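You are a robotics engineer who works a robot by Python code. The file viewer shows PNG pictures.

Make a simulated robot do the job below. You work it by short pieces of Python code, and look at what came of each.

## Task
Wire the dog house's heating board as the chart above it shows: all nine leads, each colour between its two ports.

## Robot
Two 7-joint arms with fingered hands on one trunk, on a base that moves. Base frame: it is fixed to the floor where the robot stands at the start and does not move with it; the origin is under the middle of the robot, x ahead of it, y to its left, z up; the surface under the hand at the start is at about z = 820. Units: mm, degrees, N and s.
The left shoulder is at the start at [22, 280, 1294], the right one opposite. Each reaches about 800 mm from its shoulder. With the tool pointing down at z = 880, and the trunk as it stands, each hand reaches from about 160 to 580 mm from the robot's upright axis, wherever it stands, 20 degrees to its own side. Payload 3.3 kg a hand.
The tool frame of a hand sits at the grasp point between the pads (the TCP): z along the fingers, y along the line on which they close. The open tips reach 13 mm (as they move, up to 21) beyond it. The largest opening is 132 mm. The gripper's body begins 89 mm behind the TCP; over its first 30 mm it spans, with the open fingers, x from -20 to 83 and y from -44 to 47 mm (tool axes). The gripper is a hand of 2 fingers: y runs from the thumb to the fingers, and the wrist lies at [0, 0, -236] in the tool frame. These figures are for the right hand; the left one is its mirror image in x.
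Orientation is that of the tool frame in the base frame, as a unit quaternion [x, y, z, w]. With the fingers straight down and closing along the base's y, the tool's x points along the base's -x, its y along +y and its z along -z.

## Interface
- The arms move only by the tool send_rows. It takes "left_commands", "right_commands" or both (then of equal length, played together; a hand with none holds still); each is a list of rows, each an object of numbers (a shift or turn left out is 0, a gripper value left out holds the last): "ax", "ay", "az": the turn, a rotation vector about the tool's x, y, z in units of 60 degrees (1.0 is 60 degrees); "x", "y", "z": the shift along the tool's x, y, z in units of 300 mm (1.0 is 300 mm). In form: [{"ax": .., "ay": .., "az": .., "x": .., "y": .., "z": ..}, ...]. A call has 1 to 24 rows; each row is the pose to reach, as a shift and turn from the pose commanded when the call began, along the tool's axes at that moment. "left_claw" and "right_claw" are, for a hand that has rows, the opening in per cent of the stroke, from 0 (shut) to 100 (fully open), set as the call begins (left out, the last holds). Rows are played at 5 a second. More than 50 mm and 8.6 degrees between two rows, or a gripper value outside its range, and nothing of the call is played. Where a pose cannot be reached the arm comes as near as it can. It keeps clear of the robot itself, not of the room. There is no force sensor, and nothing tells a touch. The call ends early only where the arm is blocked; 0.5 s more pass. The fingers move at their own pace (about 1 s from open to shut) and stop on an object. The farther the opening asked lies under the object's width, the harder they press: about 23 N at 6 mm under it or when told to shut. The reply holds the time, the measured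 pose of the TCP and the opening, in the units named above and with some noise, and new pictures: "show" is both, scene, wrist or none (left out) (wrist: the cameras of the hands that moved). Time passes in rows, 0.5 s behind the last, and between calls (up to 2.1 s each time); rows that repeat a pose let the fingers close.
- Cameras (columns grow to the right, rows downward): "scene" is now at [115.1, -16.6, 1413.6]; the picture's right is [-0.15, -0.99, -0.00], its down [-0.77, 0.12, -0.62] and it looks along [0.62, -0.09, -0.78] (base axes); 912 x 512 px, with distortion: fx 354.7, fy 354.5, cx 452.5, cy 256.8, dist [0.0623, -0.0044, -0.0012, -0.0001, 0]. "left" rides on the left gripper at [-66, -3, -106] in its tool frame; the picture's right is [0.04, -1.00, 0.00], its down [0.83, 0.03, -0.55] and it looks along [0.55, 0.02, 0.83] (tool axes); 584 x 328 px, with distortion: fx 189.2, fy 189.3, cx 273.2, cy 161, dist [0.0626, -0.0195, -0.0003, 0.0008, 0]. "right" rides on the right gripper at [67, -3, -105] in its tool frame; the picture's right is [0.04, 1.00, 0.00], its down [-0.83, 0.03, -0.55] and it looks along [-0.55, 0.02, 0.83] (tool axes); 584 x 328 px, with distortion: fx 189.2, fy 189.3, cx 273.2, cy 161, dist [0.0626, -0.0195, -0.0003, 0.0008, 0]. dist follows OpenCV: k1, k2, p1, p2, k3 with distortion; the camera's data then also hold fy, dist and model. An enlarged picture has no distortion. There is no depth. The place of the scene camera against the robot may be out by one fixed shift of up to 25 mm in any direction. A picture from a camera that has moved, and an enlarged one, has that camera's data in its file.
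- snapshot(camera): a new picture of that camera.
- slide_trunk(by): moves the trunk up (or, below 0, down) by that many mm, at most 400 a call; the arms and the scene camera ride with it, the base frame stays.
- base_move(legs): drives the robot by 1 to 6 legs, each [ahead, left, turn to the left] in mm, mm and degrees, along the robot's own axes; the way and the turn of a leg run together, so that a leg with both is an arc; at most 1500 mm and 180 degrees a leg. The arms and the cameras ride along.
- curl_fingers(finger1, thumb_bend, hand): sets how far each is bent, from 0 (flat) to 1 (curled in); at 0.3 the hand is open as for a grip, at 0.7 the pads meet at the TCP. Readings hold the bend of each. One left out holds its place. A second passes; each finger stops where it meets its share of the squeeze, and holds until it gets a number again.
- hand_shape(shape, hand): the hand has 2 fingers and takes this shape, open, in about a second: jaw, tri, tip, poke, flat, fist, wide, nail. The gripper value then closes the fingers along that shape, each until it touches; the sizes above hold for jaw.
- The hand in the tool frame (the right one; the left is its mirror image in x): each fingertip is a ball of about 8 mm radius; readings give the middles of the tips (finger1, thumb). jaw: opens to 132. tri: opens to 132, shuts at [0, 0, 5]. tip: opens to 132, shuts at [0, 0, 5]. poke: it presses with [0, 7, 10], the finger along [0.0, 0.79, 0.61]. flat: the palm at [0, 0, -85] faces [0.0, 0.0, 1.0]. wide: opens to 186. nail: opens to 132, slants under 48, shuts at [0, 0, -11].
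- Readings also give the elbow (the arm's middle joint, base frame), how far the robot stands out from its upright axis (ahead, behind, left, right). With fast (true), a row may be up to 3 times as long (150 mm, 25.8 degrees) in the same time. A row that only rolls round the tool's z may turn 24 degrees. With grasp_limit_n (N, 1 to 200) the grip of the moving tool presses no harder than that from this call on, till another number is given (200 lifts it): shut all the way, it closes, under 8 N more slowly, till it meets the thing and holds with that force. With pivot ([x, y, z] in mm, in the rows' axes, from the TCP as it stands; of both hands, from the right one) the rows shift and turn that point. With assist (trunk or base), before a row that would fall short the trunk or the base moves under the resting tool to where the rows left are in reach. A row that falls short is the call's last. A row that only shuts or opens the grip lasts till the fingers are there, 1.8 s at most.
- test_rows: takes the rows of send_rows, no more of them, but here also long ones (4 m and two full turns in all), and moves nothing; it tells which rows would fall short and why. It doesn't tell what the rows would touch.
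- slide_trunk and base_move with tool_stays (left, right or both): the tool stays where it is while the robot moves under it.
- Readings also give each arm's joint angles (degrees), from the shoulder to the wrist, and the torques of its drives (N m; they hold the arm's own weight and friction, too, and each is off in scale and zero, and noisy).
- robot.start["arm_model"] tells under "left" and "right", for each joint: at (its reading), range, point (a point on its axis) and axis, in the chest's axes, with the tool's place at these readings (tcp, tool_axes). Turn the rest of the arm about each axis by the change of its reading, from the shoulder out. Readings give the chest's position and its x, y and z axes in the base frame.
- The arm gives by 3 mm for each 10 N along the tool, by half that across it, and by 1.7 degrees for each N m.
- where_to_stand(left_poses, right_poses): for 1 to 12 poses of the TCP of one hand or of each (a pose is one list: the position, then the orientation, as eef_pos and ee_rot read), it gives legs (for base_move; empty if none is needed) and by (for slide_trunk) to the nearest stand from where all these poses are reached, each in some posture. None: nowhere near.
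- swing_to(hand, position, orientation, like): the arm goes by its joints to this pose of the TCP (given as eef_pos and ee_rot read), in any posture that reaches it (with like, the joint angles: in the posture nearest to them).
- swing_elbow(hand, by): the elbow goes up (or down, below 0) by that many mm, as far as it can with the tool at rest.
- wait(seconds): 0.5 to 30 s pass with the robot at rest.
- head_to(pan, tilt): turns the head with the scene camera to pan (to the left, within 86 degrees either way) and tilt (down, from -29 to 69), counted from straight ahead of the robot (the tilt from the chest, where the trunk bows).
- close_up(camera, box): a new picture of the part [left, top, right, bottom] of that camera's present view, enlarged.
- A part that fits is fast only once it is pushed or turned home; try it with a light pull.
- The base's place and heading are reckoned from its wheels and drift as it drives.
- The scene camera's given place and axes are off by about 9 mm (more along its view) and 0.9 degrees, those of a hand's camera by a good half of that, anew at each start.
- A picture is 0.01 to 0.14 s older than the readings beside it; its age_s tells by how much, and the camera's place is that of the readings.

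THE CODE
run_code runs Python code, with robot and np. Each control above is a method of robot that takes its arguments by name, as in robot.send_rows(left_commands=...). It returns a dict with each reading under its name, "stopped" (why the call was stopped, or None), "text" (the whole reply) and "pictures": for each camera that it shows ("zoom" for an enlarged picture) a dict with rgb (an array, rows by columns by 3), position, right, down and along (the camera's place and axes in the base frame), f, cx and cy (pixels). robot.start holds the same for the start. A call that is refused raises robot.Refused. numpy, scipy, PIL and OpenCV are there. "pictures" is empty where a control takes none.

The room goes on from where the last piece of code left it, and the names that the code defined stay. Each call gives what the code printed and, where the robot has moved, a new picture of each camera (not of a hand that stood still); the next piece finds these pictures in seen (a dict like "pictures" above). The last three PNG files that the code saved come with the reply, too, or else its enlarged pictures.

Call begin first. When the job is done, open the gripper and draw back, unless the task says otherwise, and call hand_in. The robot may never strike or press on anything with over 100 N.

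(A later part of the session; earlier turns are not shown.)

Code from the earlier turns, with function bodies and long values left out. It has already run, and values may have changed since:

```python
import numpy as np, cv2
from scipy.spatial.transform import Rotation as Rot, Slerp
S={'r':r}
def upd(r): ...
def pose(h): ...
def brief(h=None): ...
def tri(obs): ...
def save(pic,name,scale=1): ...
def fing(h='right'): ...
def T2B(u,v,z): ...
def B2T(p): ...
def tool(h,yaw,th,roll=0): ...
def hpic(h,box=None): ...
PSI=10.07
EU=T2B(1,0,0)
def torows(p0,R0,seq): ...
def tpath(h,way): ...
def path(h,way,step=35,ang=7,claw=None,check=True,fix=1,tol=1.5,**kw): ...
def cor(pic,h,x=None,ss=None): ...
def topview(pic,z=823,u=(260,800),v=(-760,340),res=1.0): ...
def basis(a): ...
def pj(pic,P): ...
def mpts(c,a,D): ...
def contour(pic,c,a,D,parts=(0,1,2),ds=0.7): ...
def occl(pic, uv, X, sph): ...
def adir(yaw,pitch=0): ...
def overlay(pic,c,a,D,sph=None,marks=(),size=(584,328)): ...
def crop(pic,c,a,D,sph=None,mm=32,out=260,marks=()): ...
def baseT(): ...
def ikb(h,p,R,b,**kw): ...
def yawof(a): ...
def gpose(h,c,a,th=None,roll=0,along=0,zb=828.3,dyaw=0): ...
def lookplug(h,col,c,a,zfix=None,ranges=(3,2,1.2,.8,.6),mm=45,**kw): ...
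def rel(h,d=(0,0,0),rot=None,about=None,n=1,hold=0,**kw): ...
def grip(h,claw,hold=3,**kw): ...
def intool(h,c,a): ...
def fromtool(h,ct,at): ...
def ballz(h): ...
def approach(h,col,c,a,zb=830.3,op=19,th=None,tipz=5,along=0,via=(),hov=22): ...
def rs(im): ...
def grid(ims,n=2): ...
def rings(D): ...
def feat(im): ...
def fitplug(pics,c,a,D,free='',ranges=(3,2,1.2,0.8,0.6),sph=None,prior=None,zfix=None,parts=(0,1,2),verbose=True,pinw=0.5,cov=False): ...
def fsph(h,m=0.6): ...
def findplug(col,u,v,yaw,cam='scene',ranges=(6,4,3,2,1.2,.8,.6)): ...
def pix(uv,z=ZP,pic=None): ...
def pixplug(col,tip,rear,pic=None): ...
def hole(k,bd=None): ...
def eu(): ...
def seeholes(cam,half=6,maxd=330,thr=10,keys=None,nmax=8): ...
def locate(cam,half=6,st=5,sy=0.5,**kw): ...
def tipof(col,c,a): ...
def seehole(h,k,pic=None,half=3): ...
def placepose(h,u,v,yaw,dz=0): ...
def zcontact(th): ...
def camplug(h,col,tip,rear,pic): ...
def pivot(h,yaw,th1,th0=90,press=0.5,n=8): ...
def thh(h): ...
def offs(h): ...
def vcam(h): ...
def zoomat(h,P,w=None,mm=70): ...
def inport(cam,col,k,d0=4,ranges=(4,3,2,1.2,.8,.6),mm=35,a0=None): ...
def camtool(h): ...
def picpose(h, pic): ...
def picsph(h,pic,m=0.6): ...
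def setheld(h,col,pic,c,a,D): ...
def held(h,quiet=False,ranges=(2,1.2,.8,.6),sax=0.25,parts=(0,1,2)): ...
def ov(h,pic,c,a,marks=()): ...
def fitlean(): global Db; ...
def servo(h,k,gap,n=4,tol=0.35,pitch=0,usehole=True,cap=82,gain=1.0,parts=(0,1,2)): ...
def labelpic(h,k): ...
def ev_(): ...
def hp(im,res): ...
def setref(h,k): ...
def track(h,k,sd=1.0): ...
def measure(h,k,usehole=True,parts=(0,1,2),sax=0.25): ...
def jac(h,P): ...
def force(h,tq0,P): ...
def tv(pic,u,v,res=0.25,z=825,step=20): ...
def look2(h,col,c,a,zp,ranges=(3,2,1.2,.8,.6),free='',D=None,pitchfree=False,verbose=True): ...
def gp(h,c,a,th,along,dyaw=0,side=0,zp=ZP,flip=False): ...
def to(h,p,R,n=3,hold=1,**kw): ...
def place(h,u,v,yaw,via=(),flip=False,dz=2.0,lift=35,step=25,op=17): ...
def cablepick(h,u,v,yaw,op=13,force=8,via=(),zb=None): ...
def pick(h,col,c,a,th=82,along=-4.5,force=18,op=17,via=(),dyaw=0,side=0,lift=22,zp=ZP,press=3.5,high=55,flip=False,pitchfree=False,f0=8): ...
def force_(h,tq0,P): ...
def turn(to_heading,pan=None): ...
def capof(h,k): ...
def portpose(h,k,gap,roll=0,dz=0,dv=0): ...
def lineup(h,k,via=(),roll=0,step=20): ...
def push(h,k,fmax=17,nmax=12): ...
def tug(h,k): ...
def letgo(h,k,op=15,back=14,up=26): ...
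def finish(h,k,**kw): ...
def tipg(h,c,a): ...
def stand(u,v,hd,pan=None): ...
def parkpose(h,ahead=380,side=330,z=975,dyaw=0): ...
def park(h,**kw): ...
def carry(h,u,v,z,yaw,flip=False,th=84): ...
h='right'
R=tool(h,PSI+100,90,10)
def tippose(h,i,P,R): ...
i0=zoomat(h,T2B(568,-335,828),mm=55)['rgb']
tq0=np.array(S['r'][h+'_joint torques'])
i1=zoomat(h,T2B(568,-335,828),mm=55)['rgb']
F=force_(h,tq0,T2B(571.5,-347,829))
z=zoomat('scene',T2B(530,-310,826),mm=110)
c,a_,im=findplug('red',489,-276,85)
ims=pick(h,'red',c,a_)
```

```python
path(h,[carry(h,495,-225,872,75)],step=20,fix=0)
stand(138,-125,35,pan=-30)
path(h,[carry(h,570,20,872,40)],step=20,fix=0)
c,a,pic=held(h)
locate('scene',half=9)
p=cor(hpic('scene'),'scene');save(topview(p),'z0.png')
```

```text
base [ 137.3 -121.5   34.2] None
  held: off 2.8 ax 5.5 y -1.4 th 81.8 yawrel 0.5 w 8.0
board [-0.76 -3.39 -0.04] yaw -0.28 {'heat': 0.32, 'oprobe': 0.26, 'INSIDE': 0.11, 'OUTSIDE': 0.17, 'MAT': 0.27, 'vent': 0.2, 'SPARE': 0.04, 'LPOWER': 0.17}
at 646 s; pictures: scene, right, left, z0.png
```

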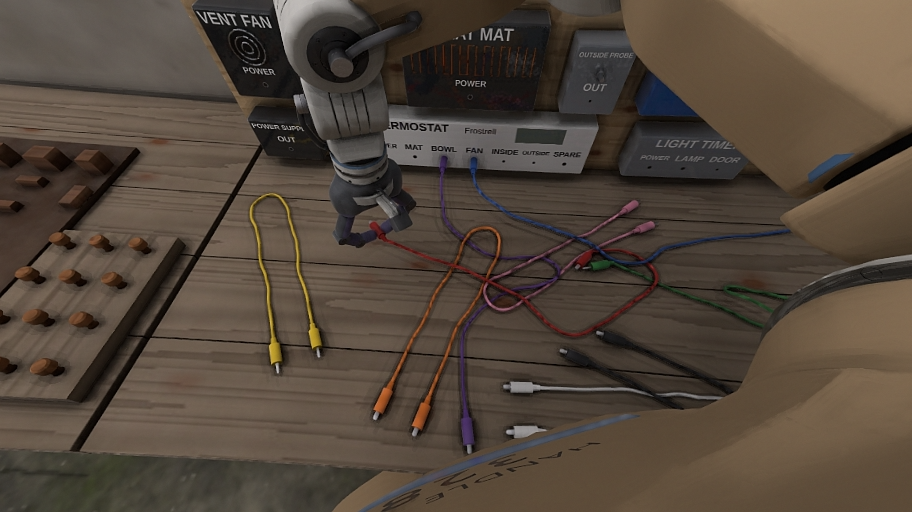

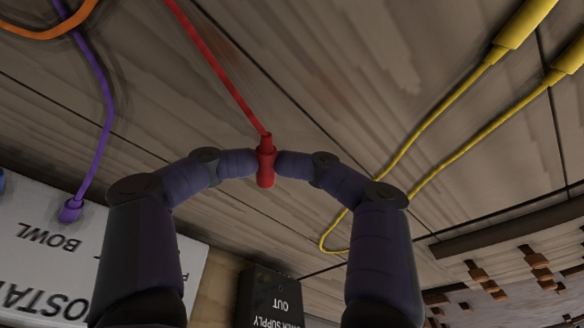

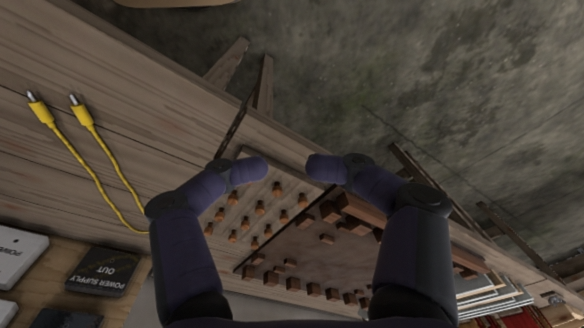

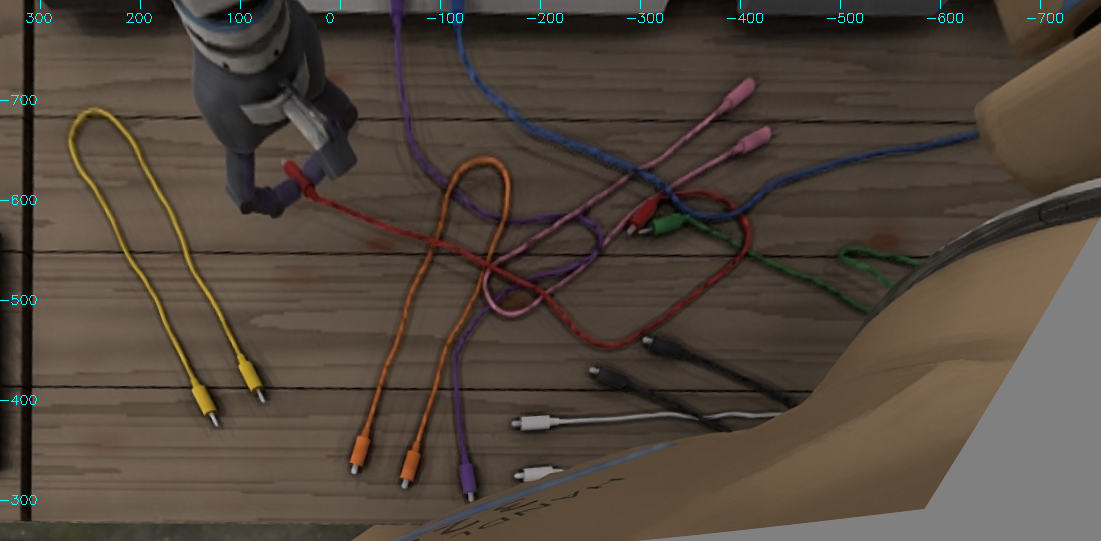

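```python
ims,ok=lineup(h,'TPOWER',via=[carry(h,650,45,865,5,th=82)],roll=8)
save(grid(ims),'z1.png');print(ok)
```

```text
right hand would fall short: row 5 (row 5: joint 3 at its end (1 is at the shoulder); short by 6.0 mm and 0.0 degrees; another posture of the arm reaches the last pose; with assist the robot looks for a place from which the rows are in reach)
right fingertips at the last pose, as now bent (base frame): [[731.0, 185.0, 868.0], [735.0, 161.0, 865.0]]
Traceback (most recent call last):
  File "code109", line 2, in <module>
    ims,ok=lineup(h,'TPOWER',via=[carry(h,650,45,865,5,th=82)],roll=8)
           ~~~~~~^^^^^^^^^^^^^^^^^^^^^^^^^^^^^^^^^^^^^^^^^^^^^^^^^^^^^
  File "code87", line 12, in lineup
    if not ok:print(t);raise RuntimeError('reach')
                       ^^^^^^^^^^^^^^^^^^^^^^^^^^^
RuntimeError: reach
at 646 s; pictures: scene
```

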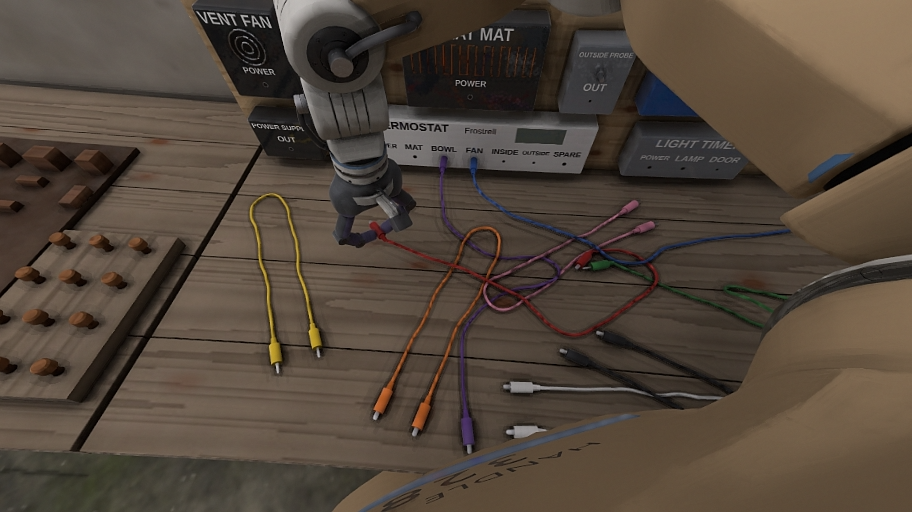

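```python
brief(h)
for roll in [8,14]:
  p2,R2=portpose(h,'TPOWER',-17,roll)
  for b in [(137,-121,34),(140,-90,34),(140,-65,30),(140,-100,42),(140,-70,40),(140,-121,45)]:
    o=ikb(h,p2,R2,b,n=1);print(roll,b,o[0],o[1],o[2].round(0),o[3].round(0))
```

```text
right pos [557.6, 118.8, 873.6] rot [-0.423, 0.905, 0.021, 0.05] w 8.0 J [103.5, 9.5, -111.6, 87.4, -69.1, 6.5, 72.3] elb [588.4, -94.9, 1240.1]
t 646.1 stopped None chest [161.9, -89.1, 1186.8] xyh [156.4, -95.6, 44.3]
8 (137, -121, 34) 4.7 0.0 [  92.   -6. -147.   21.  -47.   45.   87.] [ 525. -138. 1167.]
8 (140, -90, 34) 0.0 21.0 [  94.    2. -126.   29.  -61.   27.   73.] [ 550. -132. 1182.]
8 (140, -65, 30) 0.0 15.0 [  94.   -1. -132.   28.  -57.   33.   74.] [ 538. -123. 1180.]
8 (140, -100, 42) 0.0 19.0 [  96.   22. -114.   54.  -65.   10.   79.] [ 609. -166. 1199.]
8 (140, -70, 40) 0.0 20.0 [  97.   25. -113.   59.  -64.    8.   79.] [ 612. -167. 1202.]
8 (140, -121, 45) 0.0 19.0 [  96.   24. -114.   55.  -65.    9.   81.] [ 615. -170. 1199.]
14 (137, -121, 34) 0.0 20.0 [  92.    1. -127.   27.  -54.   30.   76.] [ 544. -160. 1175.]
14 (140, -90, 34) 0.0 22.0 [  92.   13. -108.   42.  -62.   12.   70.] [ 578. -178. 1183.]
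14 (140, -65, 30) 0.0 23.0 [  92.    9. -110.   38.  -61.   15.   66.] [ 563. -166. 1181.]
14 (140, -100, 42) 0.0 23.0 [  94.   30. -107.   63.  -61.    4.   79.] [ 623. -203. 1192.]
14 (140, -70, 40) 0.0 23.0 [  94.   32. -107.   67.  -61.    3.   79.] [ 622. -202. 1193.]
14 (140, -121, 45) 0.0 22.0 [  94.   32. -107.   64.  -62.    3.   81.] [ 630. -206. 1192.]
at 646 s; pictures: none, as the robot has not moved
```

```python
stand(138,-88,35)
locate('scene',half=9,keys=['heat','oprobe','INSIDE','OUTSIDE','SPARE','vent','LPOWER'])
ims,ok=lineup(h,'TPOWER',via=[carry(h,650,47,865,5,th=82)],roll=10)
save(grid(ims),'z1.png');print(ok)
```

```text
base [131.2 -85.1  34. ] None
board [-0.91 -3.69 -0.01] yaw -0.30 {'heat': 0.25, 'oprobe': 0.17, 'vent': 0.22, 'INSIDE': 0.11, 'OUTSIDE': 0.06, 'SPARE': 0.07, 'LPOWER': 0.13}
  held: off 3.1 ax 5.4 y -0.9 th 81.9 yawrel 0.3 w 7.5
board [ 0.14 -3.11  0.06] yaw -0.38 {'TPOWER': 0.03, 'MAT': 0.02, 'supply': 0.02}
  gap 30.7 dv -0.78 dz -0.35 | yaw -0.2 pitch 0.1 | hole | off 3.1 ax 5.4 th 81.9 hand 77.1 w 7.5 | tq [20.16, -0.38, 3.59, -1.57, 0.29, -0.15]
  gap 18.5 dv 1.23 dz -0.89 | yaw -0.4 pitch -0.2 |  | off 3.1 ax 5.4 th 81.6 hand 77.1 w 7.5 | tq [19.95, -0.83, 3.36, -2.06, 0.36, -0.1]
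board [-0.96 -3.59  0.51] yaw -0.28 {'TPOWER': 0.09, 'supply': 0.14}
  gap 16.9 dv 0.53 dz -0.58 | yaw -0.5 pitch -0.2 | trk 1.00 [-0.1  0.   0.1] | off 3.1 ax 5.4 th 81.6 hand 77.1 w 7.5 | tq [19.95, -0.83, 3.36, -2.06, 0.36, -0.1]
  gap 1.4 dv 1.36 dz 0.47 | yaw -0.4 pitch -0.1 | trk 0.97 [1.  1.3 0. ] | off 3.7 ax 5.5 th 81.7 hand 77.1 w 6.3 | tq [20.7, -0.32, 3.25, -2.21, 0.39, -0.15]
  gap 2.9 dv -0.01 dz -0.42 | yaw -0.4 pitch -0.1 | trk 0.98 [-0.5  0.7 -0.2] | off 3.7 ax 5.5 th 81.7 hand 77.1 w 6.3 | tq [20.07, -0.88, 2.85, -2.6, 0.4, 0.0]
  gap 2.6 dv 0.16 dz 0.15 | yaw -0.4 pitch -0.1 | trk 0.98 [-0.1 -0.1  0. ] | off 3.7 ax 5.5 th 81.7 hand 77.1 w 6.3 | tq [20.11, -0.97, 2.93, -2.58, 0.43, -0.03]
True
at 653 s; pictures: scene, right, left, z1.png
```

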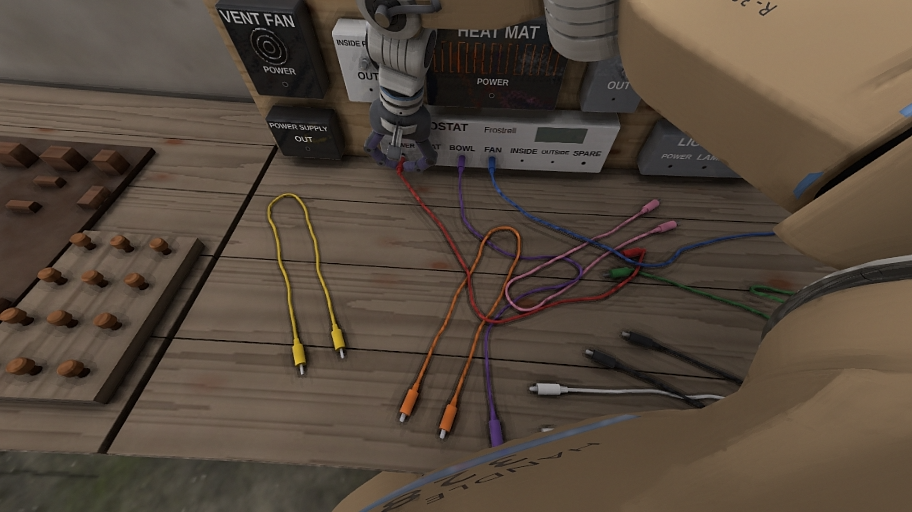

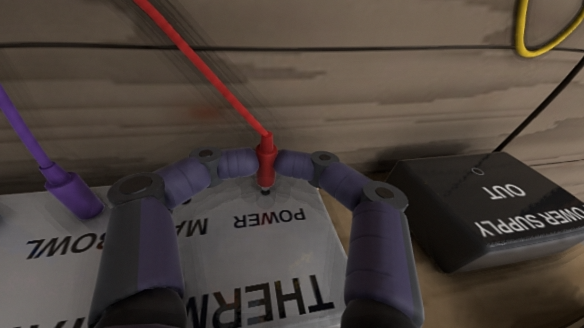

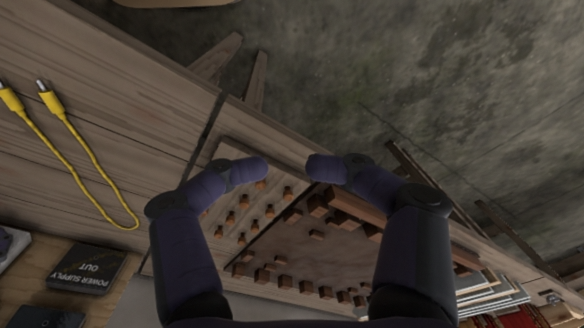

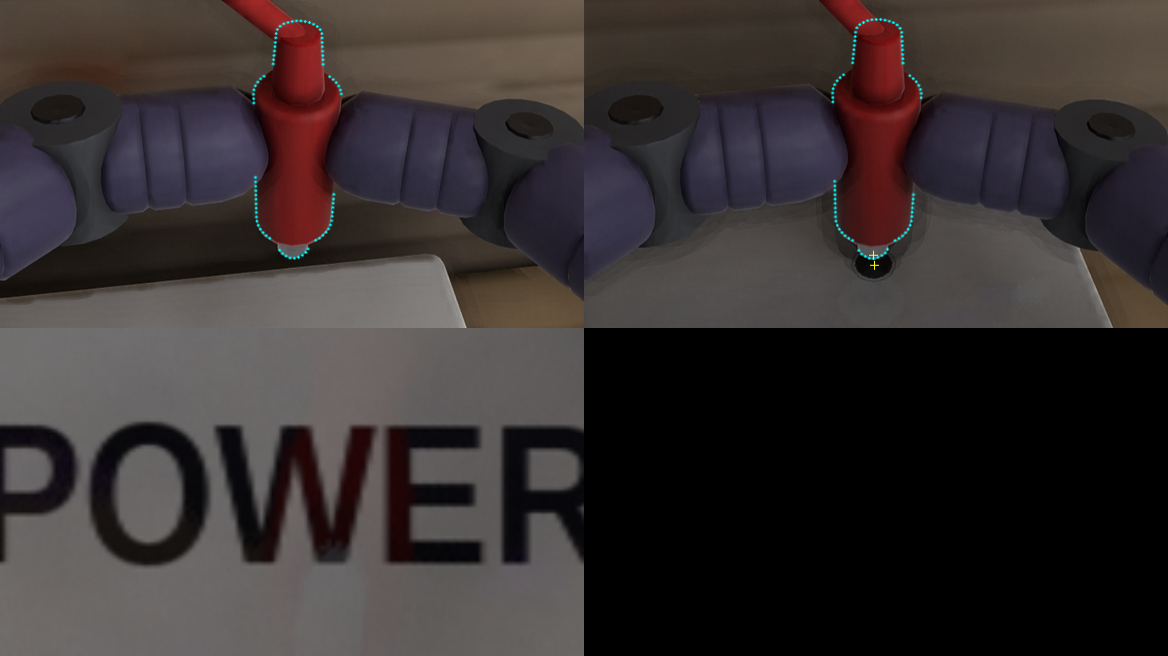

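```python
finish(h,'TPOWER')
```

```text
gap 2.6 dv 0.14 dz 0.17 | yaw -0.3 pitch -0.1 | trk 0.99 [-0. -0.  0.] | off 3.7 ax 5.5 th 81.7 hand 77.1 w 6.3 | tq [20.11, -0.97, 2.93, -2.58, 0.43, -0.03]
  gap 0.3 dv -0.83 dz 0.75 | yaw -0.5 pitch 0.2 | trk 0.97 [ 1.  -1.2 -1.3] | off 4.6 ax 6.1 th 82.0 hand 77.1 w 6.3 | tq [20.08, -0.98, 2.93, -2.69, 0.48, -0.01]
      F [ 0.09  0.17 -0.16]
  gap -1.3 dv -0.21 dz 0.29 | yaw 0.3 pitch -0.5 | trk 0.96 [-0.  -0.1  2.3] | off 4.5 ax 5.9 th 81.1 hand 77.1 w 6.3 | tq [20.97, -0.63, 2.51, -3.22, 0.36, -0.37]
      F [ 1.19 -0.64  0.82]
  gap -3.2 dv -0.23 dz 0.40 | yaw 0.3 pitch -0.1 | trk 0.96 [ 0.2  0.7 -1.3] | off 4.2 ax 5.7 th 81.5 hand 77.1 w 6.4 | tq [21.5, 0.55, 2.41, -3.86, 0.56, -1.12]
      F [ 4.1  -0.58  1.09]
  gap -4.6 dv -0.18 dz 0.38 | yaw -0.2 pitch -1.1 | trk 0.96 [-0.9 -0.7 -0.3] | off 4.1 ax 5.5 th 80.8 hand 77.1 w 6.3 | tq [23.05, 0.74, 1.82, -5.64, 0.92, -1.78]
      F [ 7.25 -0.32  1.91]
  gap -6.0 dv -0.31 dz 0.55 | yaw -0.1 pitch 0.2 | trk 0.97 [0.5 0.4 0.1] | off 4.3 ax 5.3 th 82.1 hand 77.2 w 6.4 | tq [23.26, 1.8, 1.26, -7.11, 1.37, -2.73]
      F [12.03  0.5   0.38]
  gap -8.3 dv -0.11 dz 0.37 | yaw -0.6 pitch 0.4 | trk 0.98 [-0.4 -0.7  0.3] | off 4.1 ax 5.2 th 82.2 hand 77.1 w 6.4 | tq [23.5, 1.47, 1.34, -6.44, 1.29, -2.45]
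      F [10.59  0.19  1.1 ]
  gap -10.2 dv -0.14 dz 0.67 | yaw -0.6 pitch -1.7 | trk 0.97 [0.9 0.9 0.5] | off 4.1 ax 5.2 th 80.2 hand 77.1 w 6.4 | tq [23.7, 1.53, 1.33, -7.21, 1.59, -2.63]
      F [11.81  0.88  0.99]
  gap -10.5 dv -0.08 dz 0.54 | yaw -0.8 pitch 0.4 | trk 0.97 [-0.8 -0.2 -1.2] | off 4.4 ax 5.0 th 82.5 hand 77.2 w 6.4 | tq [25.31, 2.23, 0.89, -8.68, 2.23, -3.5]
      F [15.95  1.77  1.57]
  gap -10.1 dv -0.06 dz 0.26 | yaw 0.6 pitch 0.6 | trk 0.96 [1.5 1.  0.3] | off 4.1 ax 5.8 th 82.1 hand 77.0 w 6.4 | tq [19.81, 0.12, 2.32, -1.62, -0.92, 0.3]
tug F -3.3 moved 0.4
SEATED TPOWER
at 664 s; pictures: scene, right, z1.png
```

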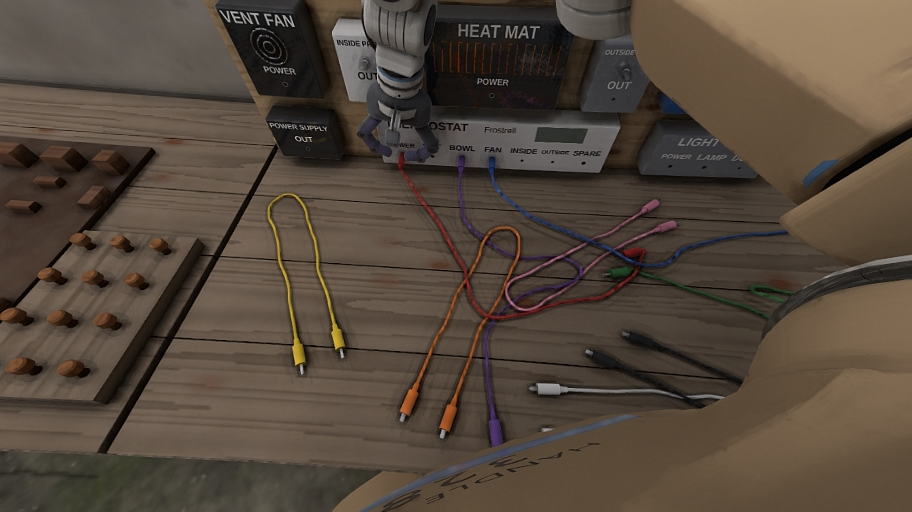

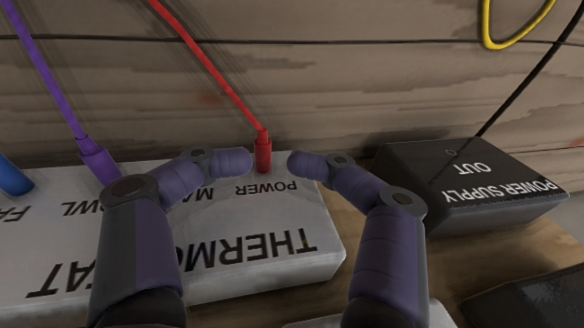

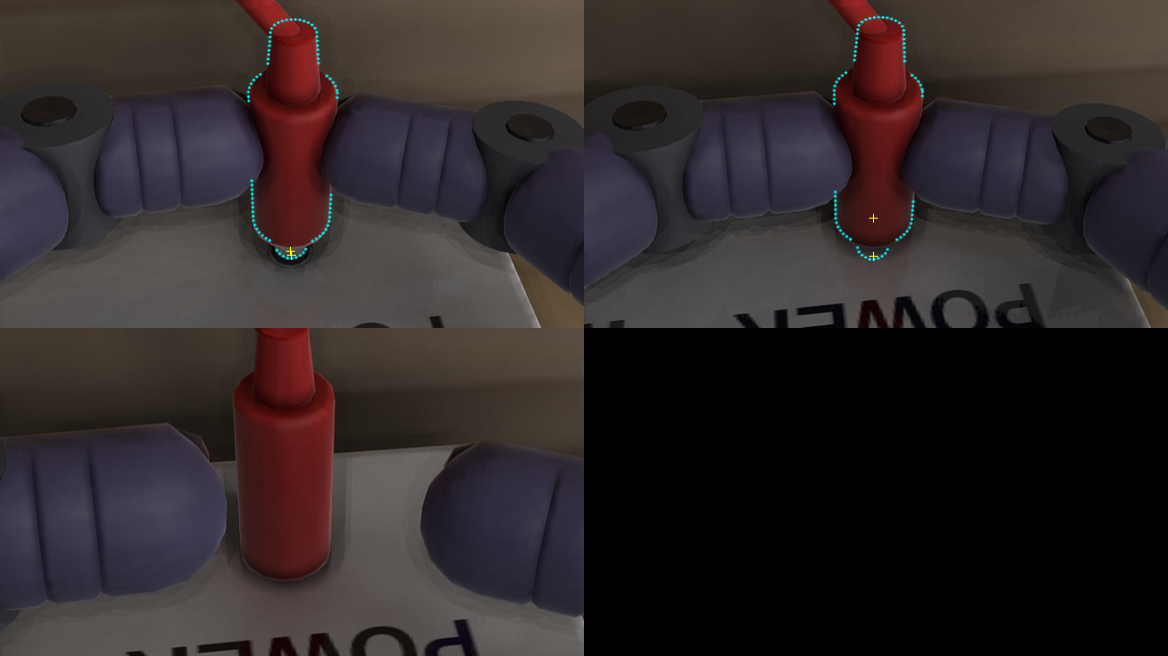

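```python
def backoff(h,u=620,z=950):
    p0,R0=pose(h);q=B2T(p0);path(h,[(T2B(q[0]-35,q[1],max(q[2]+25,min(z,q[2]+40))),R0),(T2B(u,q[1],z),tool(h,PSI,82))],step=35,fix=0)
backoff(h,u=600)
stand(135,-125,12,pan=-14)
locate('scene',half=9)
inport('scene','red','TPOWER',d0=0.5)
p=cor(hpic('scene'),'scene');save(topview(p),'z0.png')
z=zoomat('scene',T2B(600,-350,826),mm=110)
save(tv(z,(520,680),(-450,-250),res=0.2),'z1.png')
```

```text
base [ 139.  -130.2   12.6] None
board [-0.38 -0.52 -0.  ] yaw -0.07 {'heat': 0.36, 'oprobe': 0.14, 'iprobe': 0.34, 'warmer': 0.26, 'INSIDE': 0.5, 'OUTSIDE': 0.1, 'MAT': 0.14, 'vent': 0.15}
red TPOWER body-face gap -0.8 yaw 0.5 pitch -0.7
at 669 s; pictures: scene, right, left, z0.png, z1.png
```

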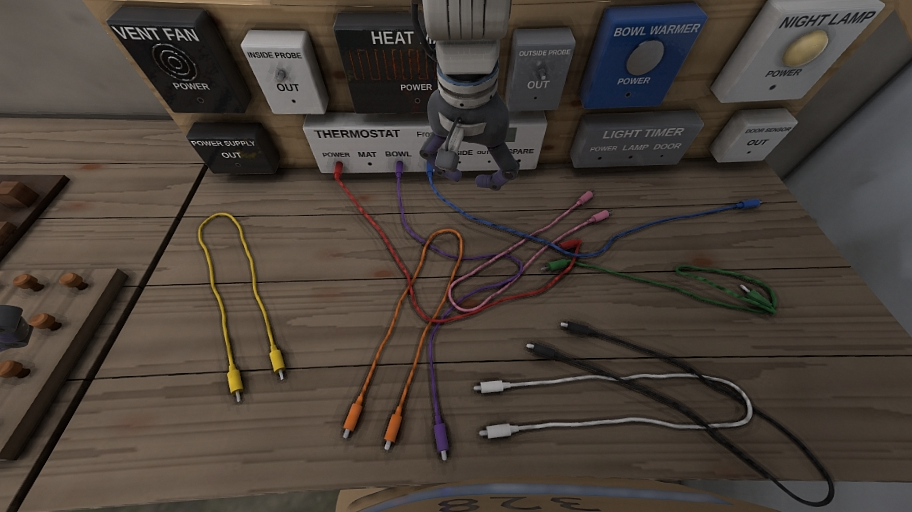

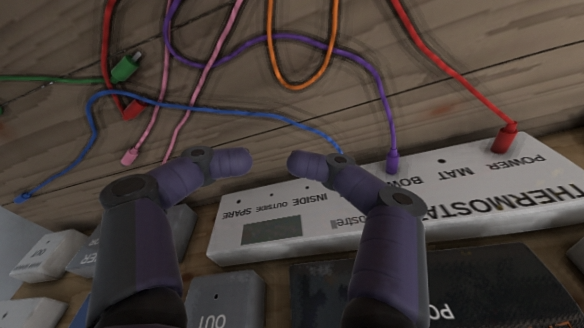

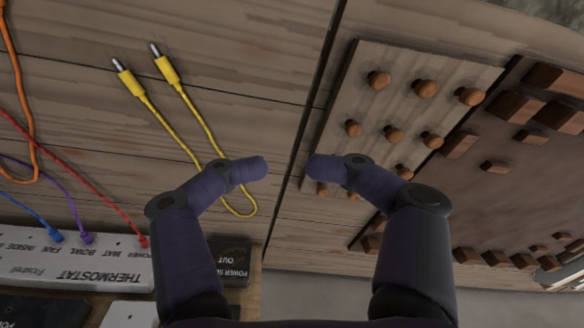

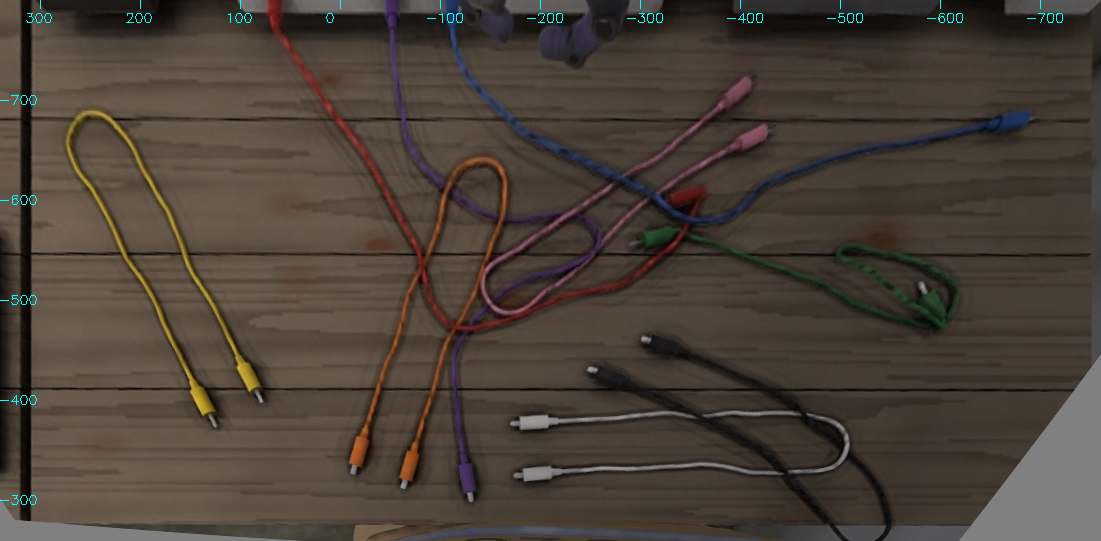

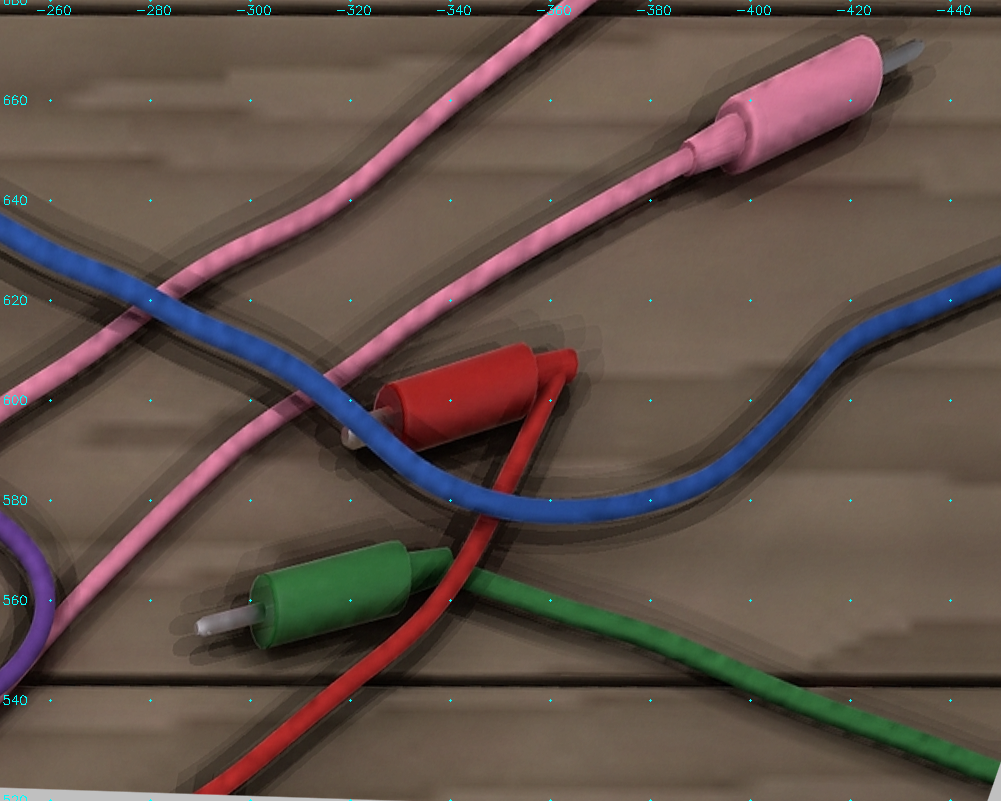

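```python
ims=cablepick(h,534,-308.5,-47,op=11,force=8,via=[(T2B(560,-260,920),tool(h,PSI-25,88))])
save(grid(ims),'z1.png')
```

```text
nail w 1.2 tips [[-0.1, 8.1, -10.9], [-0.5, -8.9, -11.7]] bend [0.75, 0.87]
at 678 s; pictures: scene, right, z1.png
```

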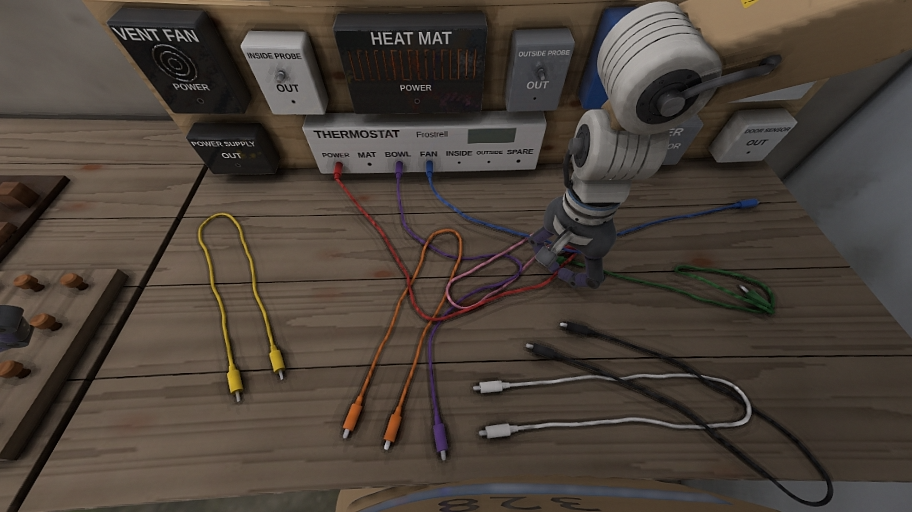

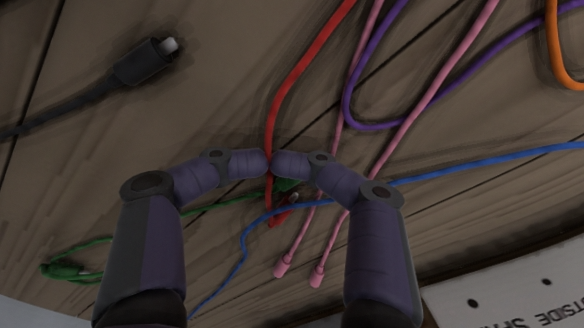

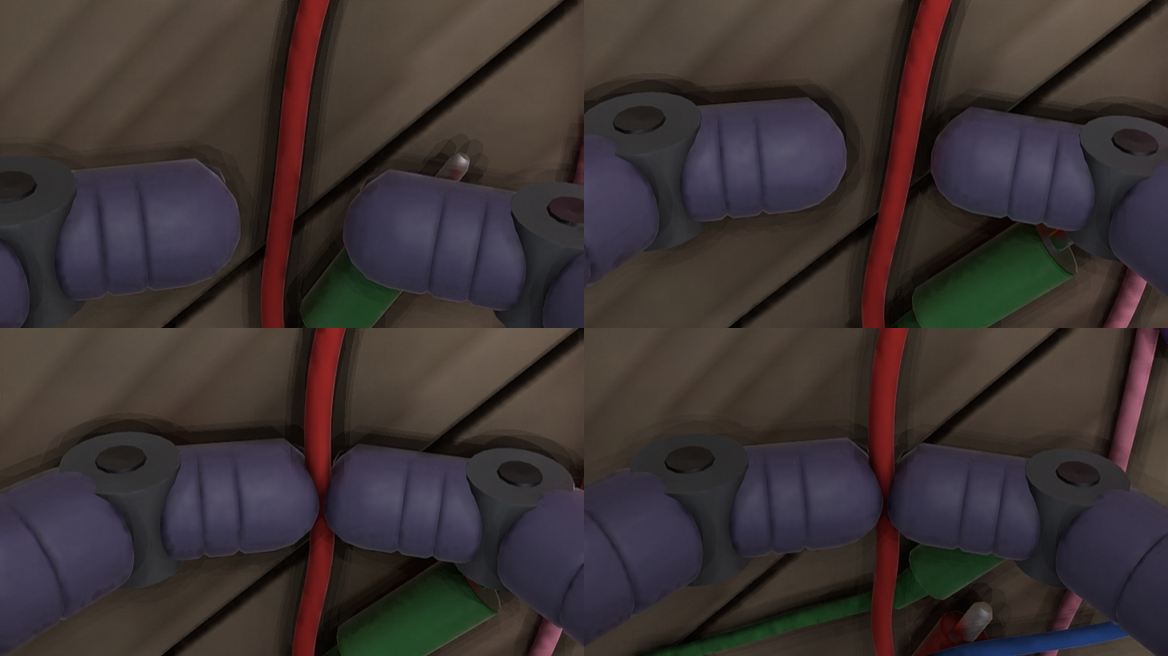

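```python
R=pose(h)[1]
path(h,[(T2B(490,-310,845),R),(T2B(445,-290,865),tool(h,PSI-25,90))],step=12,fix=0);rel(h,hold=1)
z=zoomat(h,T2B(545,-330,830),mm=90);save(z,'z1.png');fing(h)
```

```text
nail w 1.1 tips [[-0.1, 8.1, -10.9], [-0.5, -8.9, -11.7]] bend [0.75, 0.87]
at 681 s; pictures: scene, right, z1.png
```

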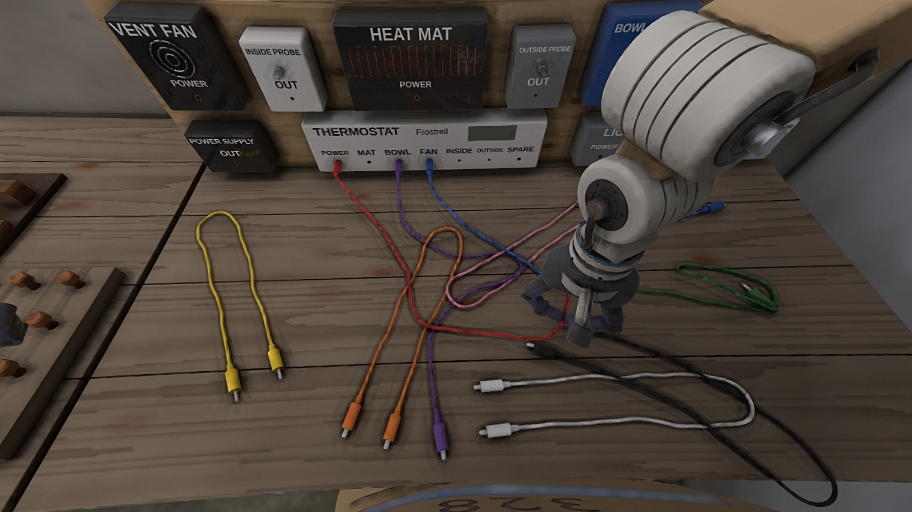

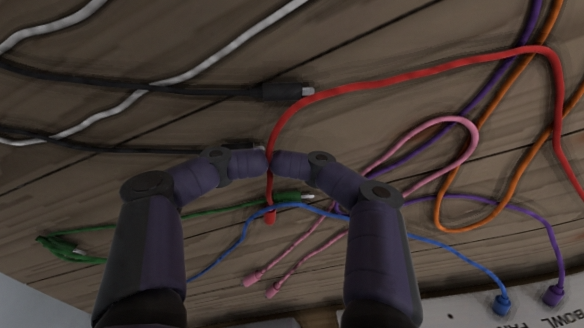

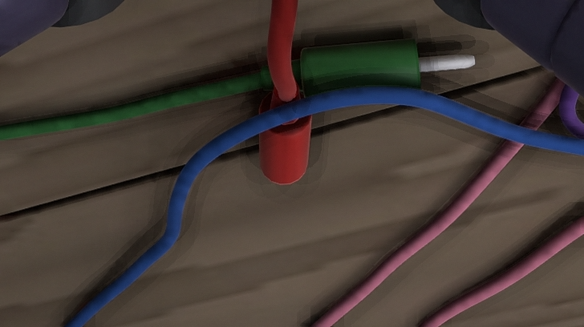

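```python
R=pose(h)[1]
path(h,[(T2B(470,-298,915),R),(T2B(510,-312,960),R),(T2B(510,-305,1000),R)],step=15,fix=0);rel(h,hold=2)
fing(h)
```

```text
nail w 0.9 tips [[-0.6, 7.1, -11.2], [-0.5, -8.9, -11.7]] bend [0.75, 0.87]
at 684 s; pictures: scene, right
```

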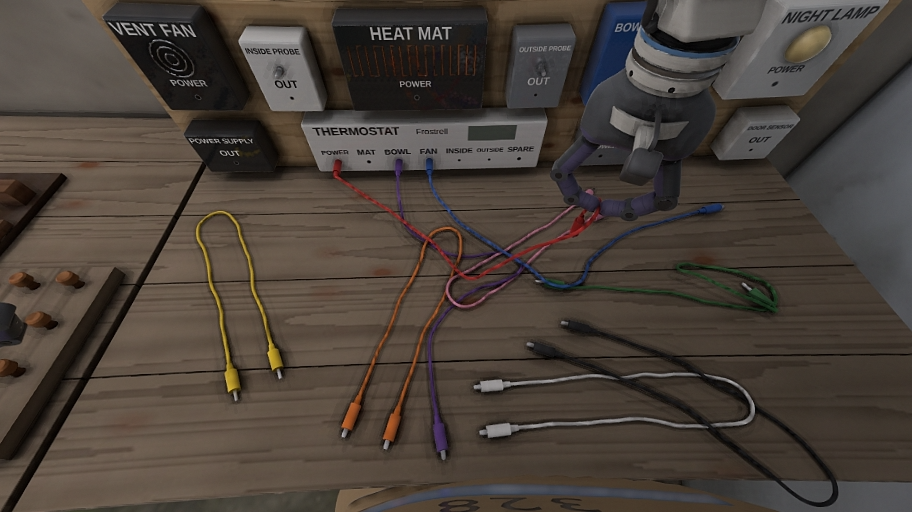

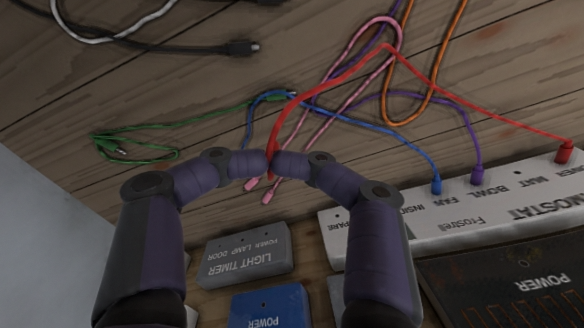

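```python
path(h,[(T2B(500,-200,995),tool(h,PSI-15,90))],step=25,fix=0)
stand(135,-110,30,pan=-22)
path(h,[(T2B(540,70,965),tool(h,PSI+10,90))],step=25,fix=0);rel(h,hold=3)
fing(h)
```

```text
base [ 136.9 -109.4   28.8] None
nail w 0.9 tips [[-0.6, 7.1, -11.2], [-0.5, -8.9, -11.7]] bend [0.75, 0.87]
at 695 s; pictures: scene, right, left
```

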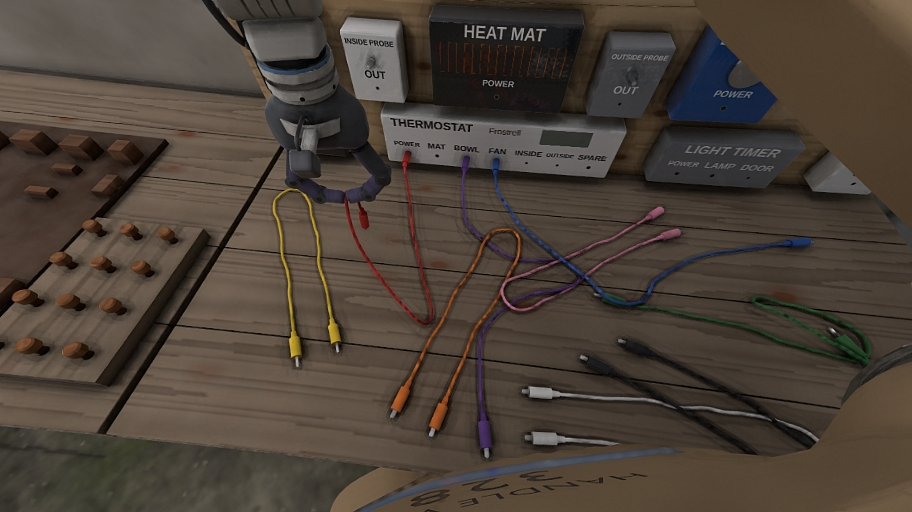

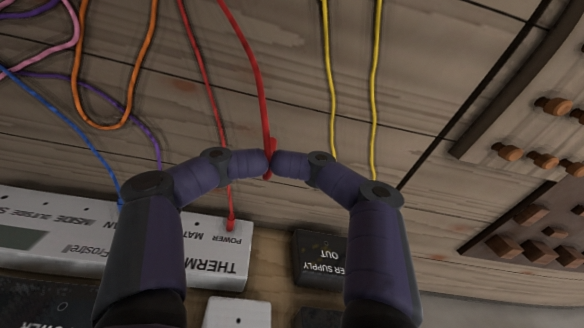

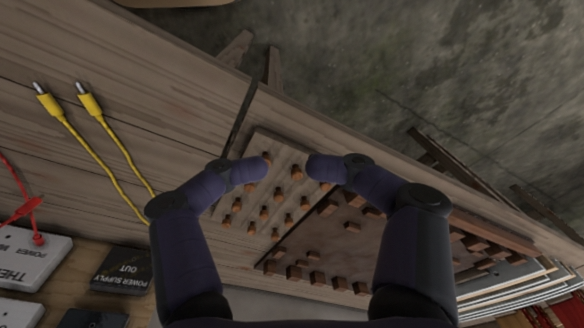

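```python
R=tool(h,PSI+10,90)
print(B2T(tri([(cor(seen['scene'],'scene'),(365,228)),(cor(seen['right'],'right'),(273,142))])[0]) if True else 0)
path(h,[(T2B(555,88,900),R),(T2B(525,85,860),R),(T2B(490,80,825),R)],step=12,fix=0);rel(h,hold=1)
grip(h,45,hold=4);rel(h,[0,0,70],n=3)
```

```text
[585.96  80.22 860.2 ]
NOT IN REACH: right hand would fall short: row 2, 3 (row 2: the arm would meet the robot's body; short by 31.0 mm and 0.0 degrees; another posture of the arm reaches the last pose; with assist the robot looks for a place from which the rows are in reach)
right fingertips at the last pose, as now bent (base frame): [[466.0, 173.0, 836.0], [471.0, 158.0, 837.0]]
Traceback (most recent call last):
  File "code118", line 4, in <module>
    path(h,[(T2B(555,88,900),R),(T2B(525,85,860),R),(T2B(490,80,825),R)],step=12,fix=0);rel(h,hold=1)
    ~~~~^^^^^^^^^^^^^^^^^^^^^^^^^^^^^^^^^^^^^^^^^^^^^^^^^^^^^^^^^^^^^^^^^^^^^^^^^^^^^^^
  File "code23", line 23, in path
    if not ok: print('NOT IN REACH:',t);raise RuntimeError('reach')
                                        ^^^^^^^^^^^^^^^^^^^^^^^^^^^
RuntimeError: reach
at 698 s; pictures: scene
```

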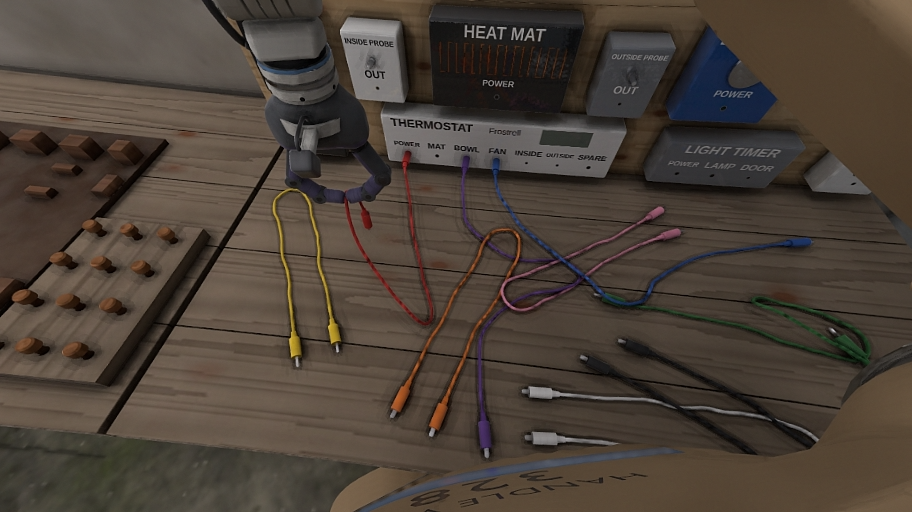

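```python
def stand2(u,v,hd,stay,pan=None):
    u0,v0,h0=baseT();d=Rot.from_euler('z',-h0,degrees=True).apply([u-u0,v-v0,0]);legs=[]
    if np.hypot(d[0],d[1])>6:legs.append([float(d[0]),float(d[1]),0])
    if abs(hd-h0)>1:legs.append([0,0,float(hd-h0)])
    r=upd(robot.base_move(legs=legs,tool_stays=stay));print('base',np.round(baseT(),1),r['stopped'])
    if pan is not None:upd(robot.head_to(pan=pan,tilt=56))
stand2(130,-80,37,'right')
path(h,[(T2B(560,88,915),R),(T2B(535,85,865),R),(T2B(497,80,825),R)],step=12,fix=0);rel(h,hold=1)
grip(h,45,hold=4);rel(h,[0,0,70],n=3)
```

```text
base [126.7 -79.   36.8] None
at 709 s; pictures: scene, right, left
```

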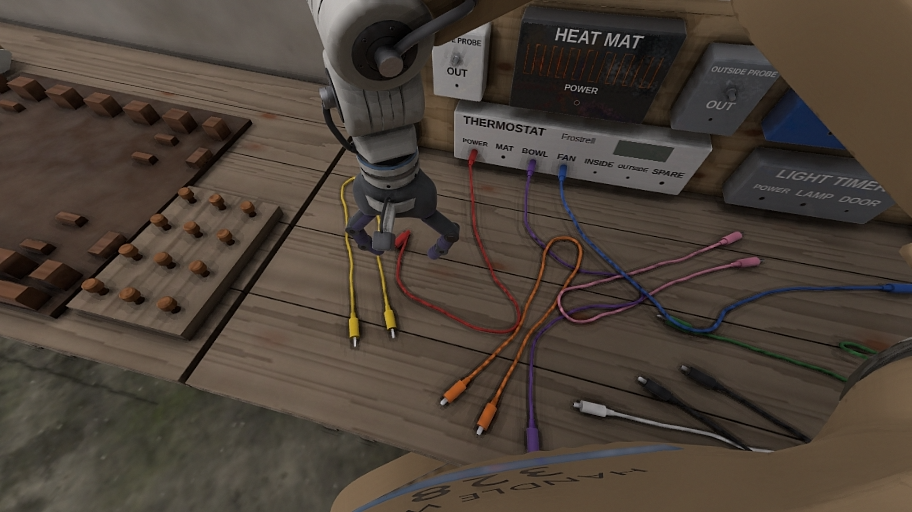

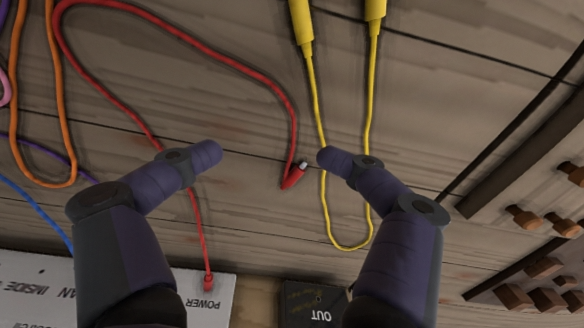

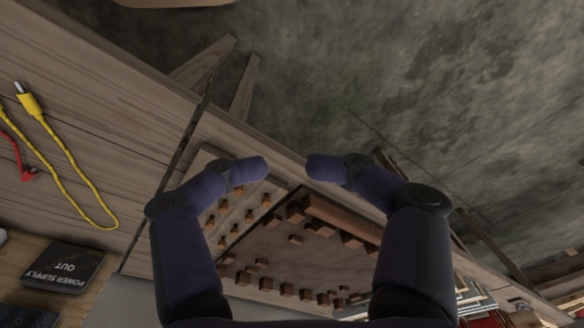

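```python
park('right',ahead=380,side=300,z=960)
stand(135,-90,0,pan=14)
locate('scene',half=9)
p=cor(hpic('scene'),'scene');save(topview(p),'z0.png')
z=zoomat('scene',T2B(570,110,826),mm=90)
save(tv(z,(500,640),(20,200),res=0.2),'z1.png')
```

```text
base [137.8 -89.5  -0.5] None
board [0.25 2.39 0.  ] yaw 0.22 {'heat': 0.33, 'iprobe': 0.32, 'oprobe': 0.14, 'vent': 0.14, 'MAT': 0.14, 'INSIDE': 0.22, 'OUTSIDE': 0.19, 'warmer': 0.2}
at 715 s; pictures: scene, right, left, z0.png, z1.png
```

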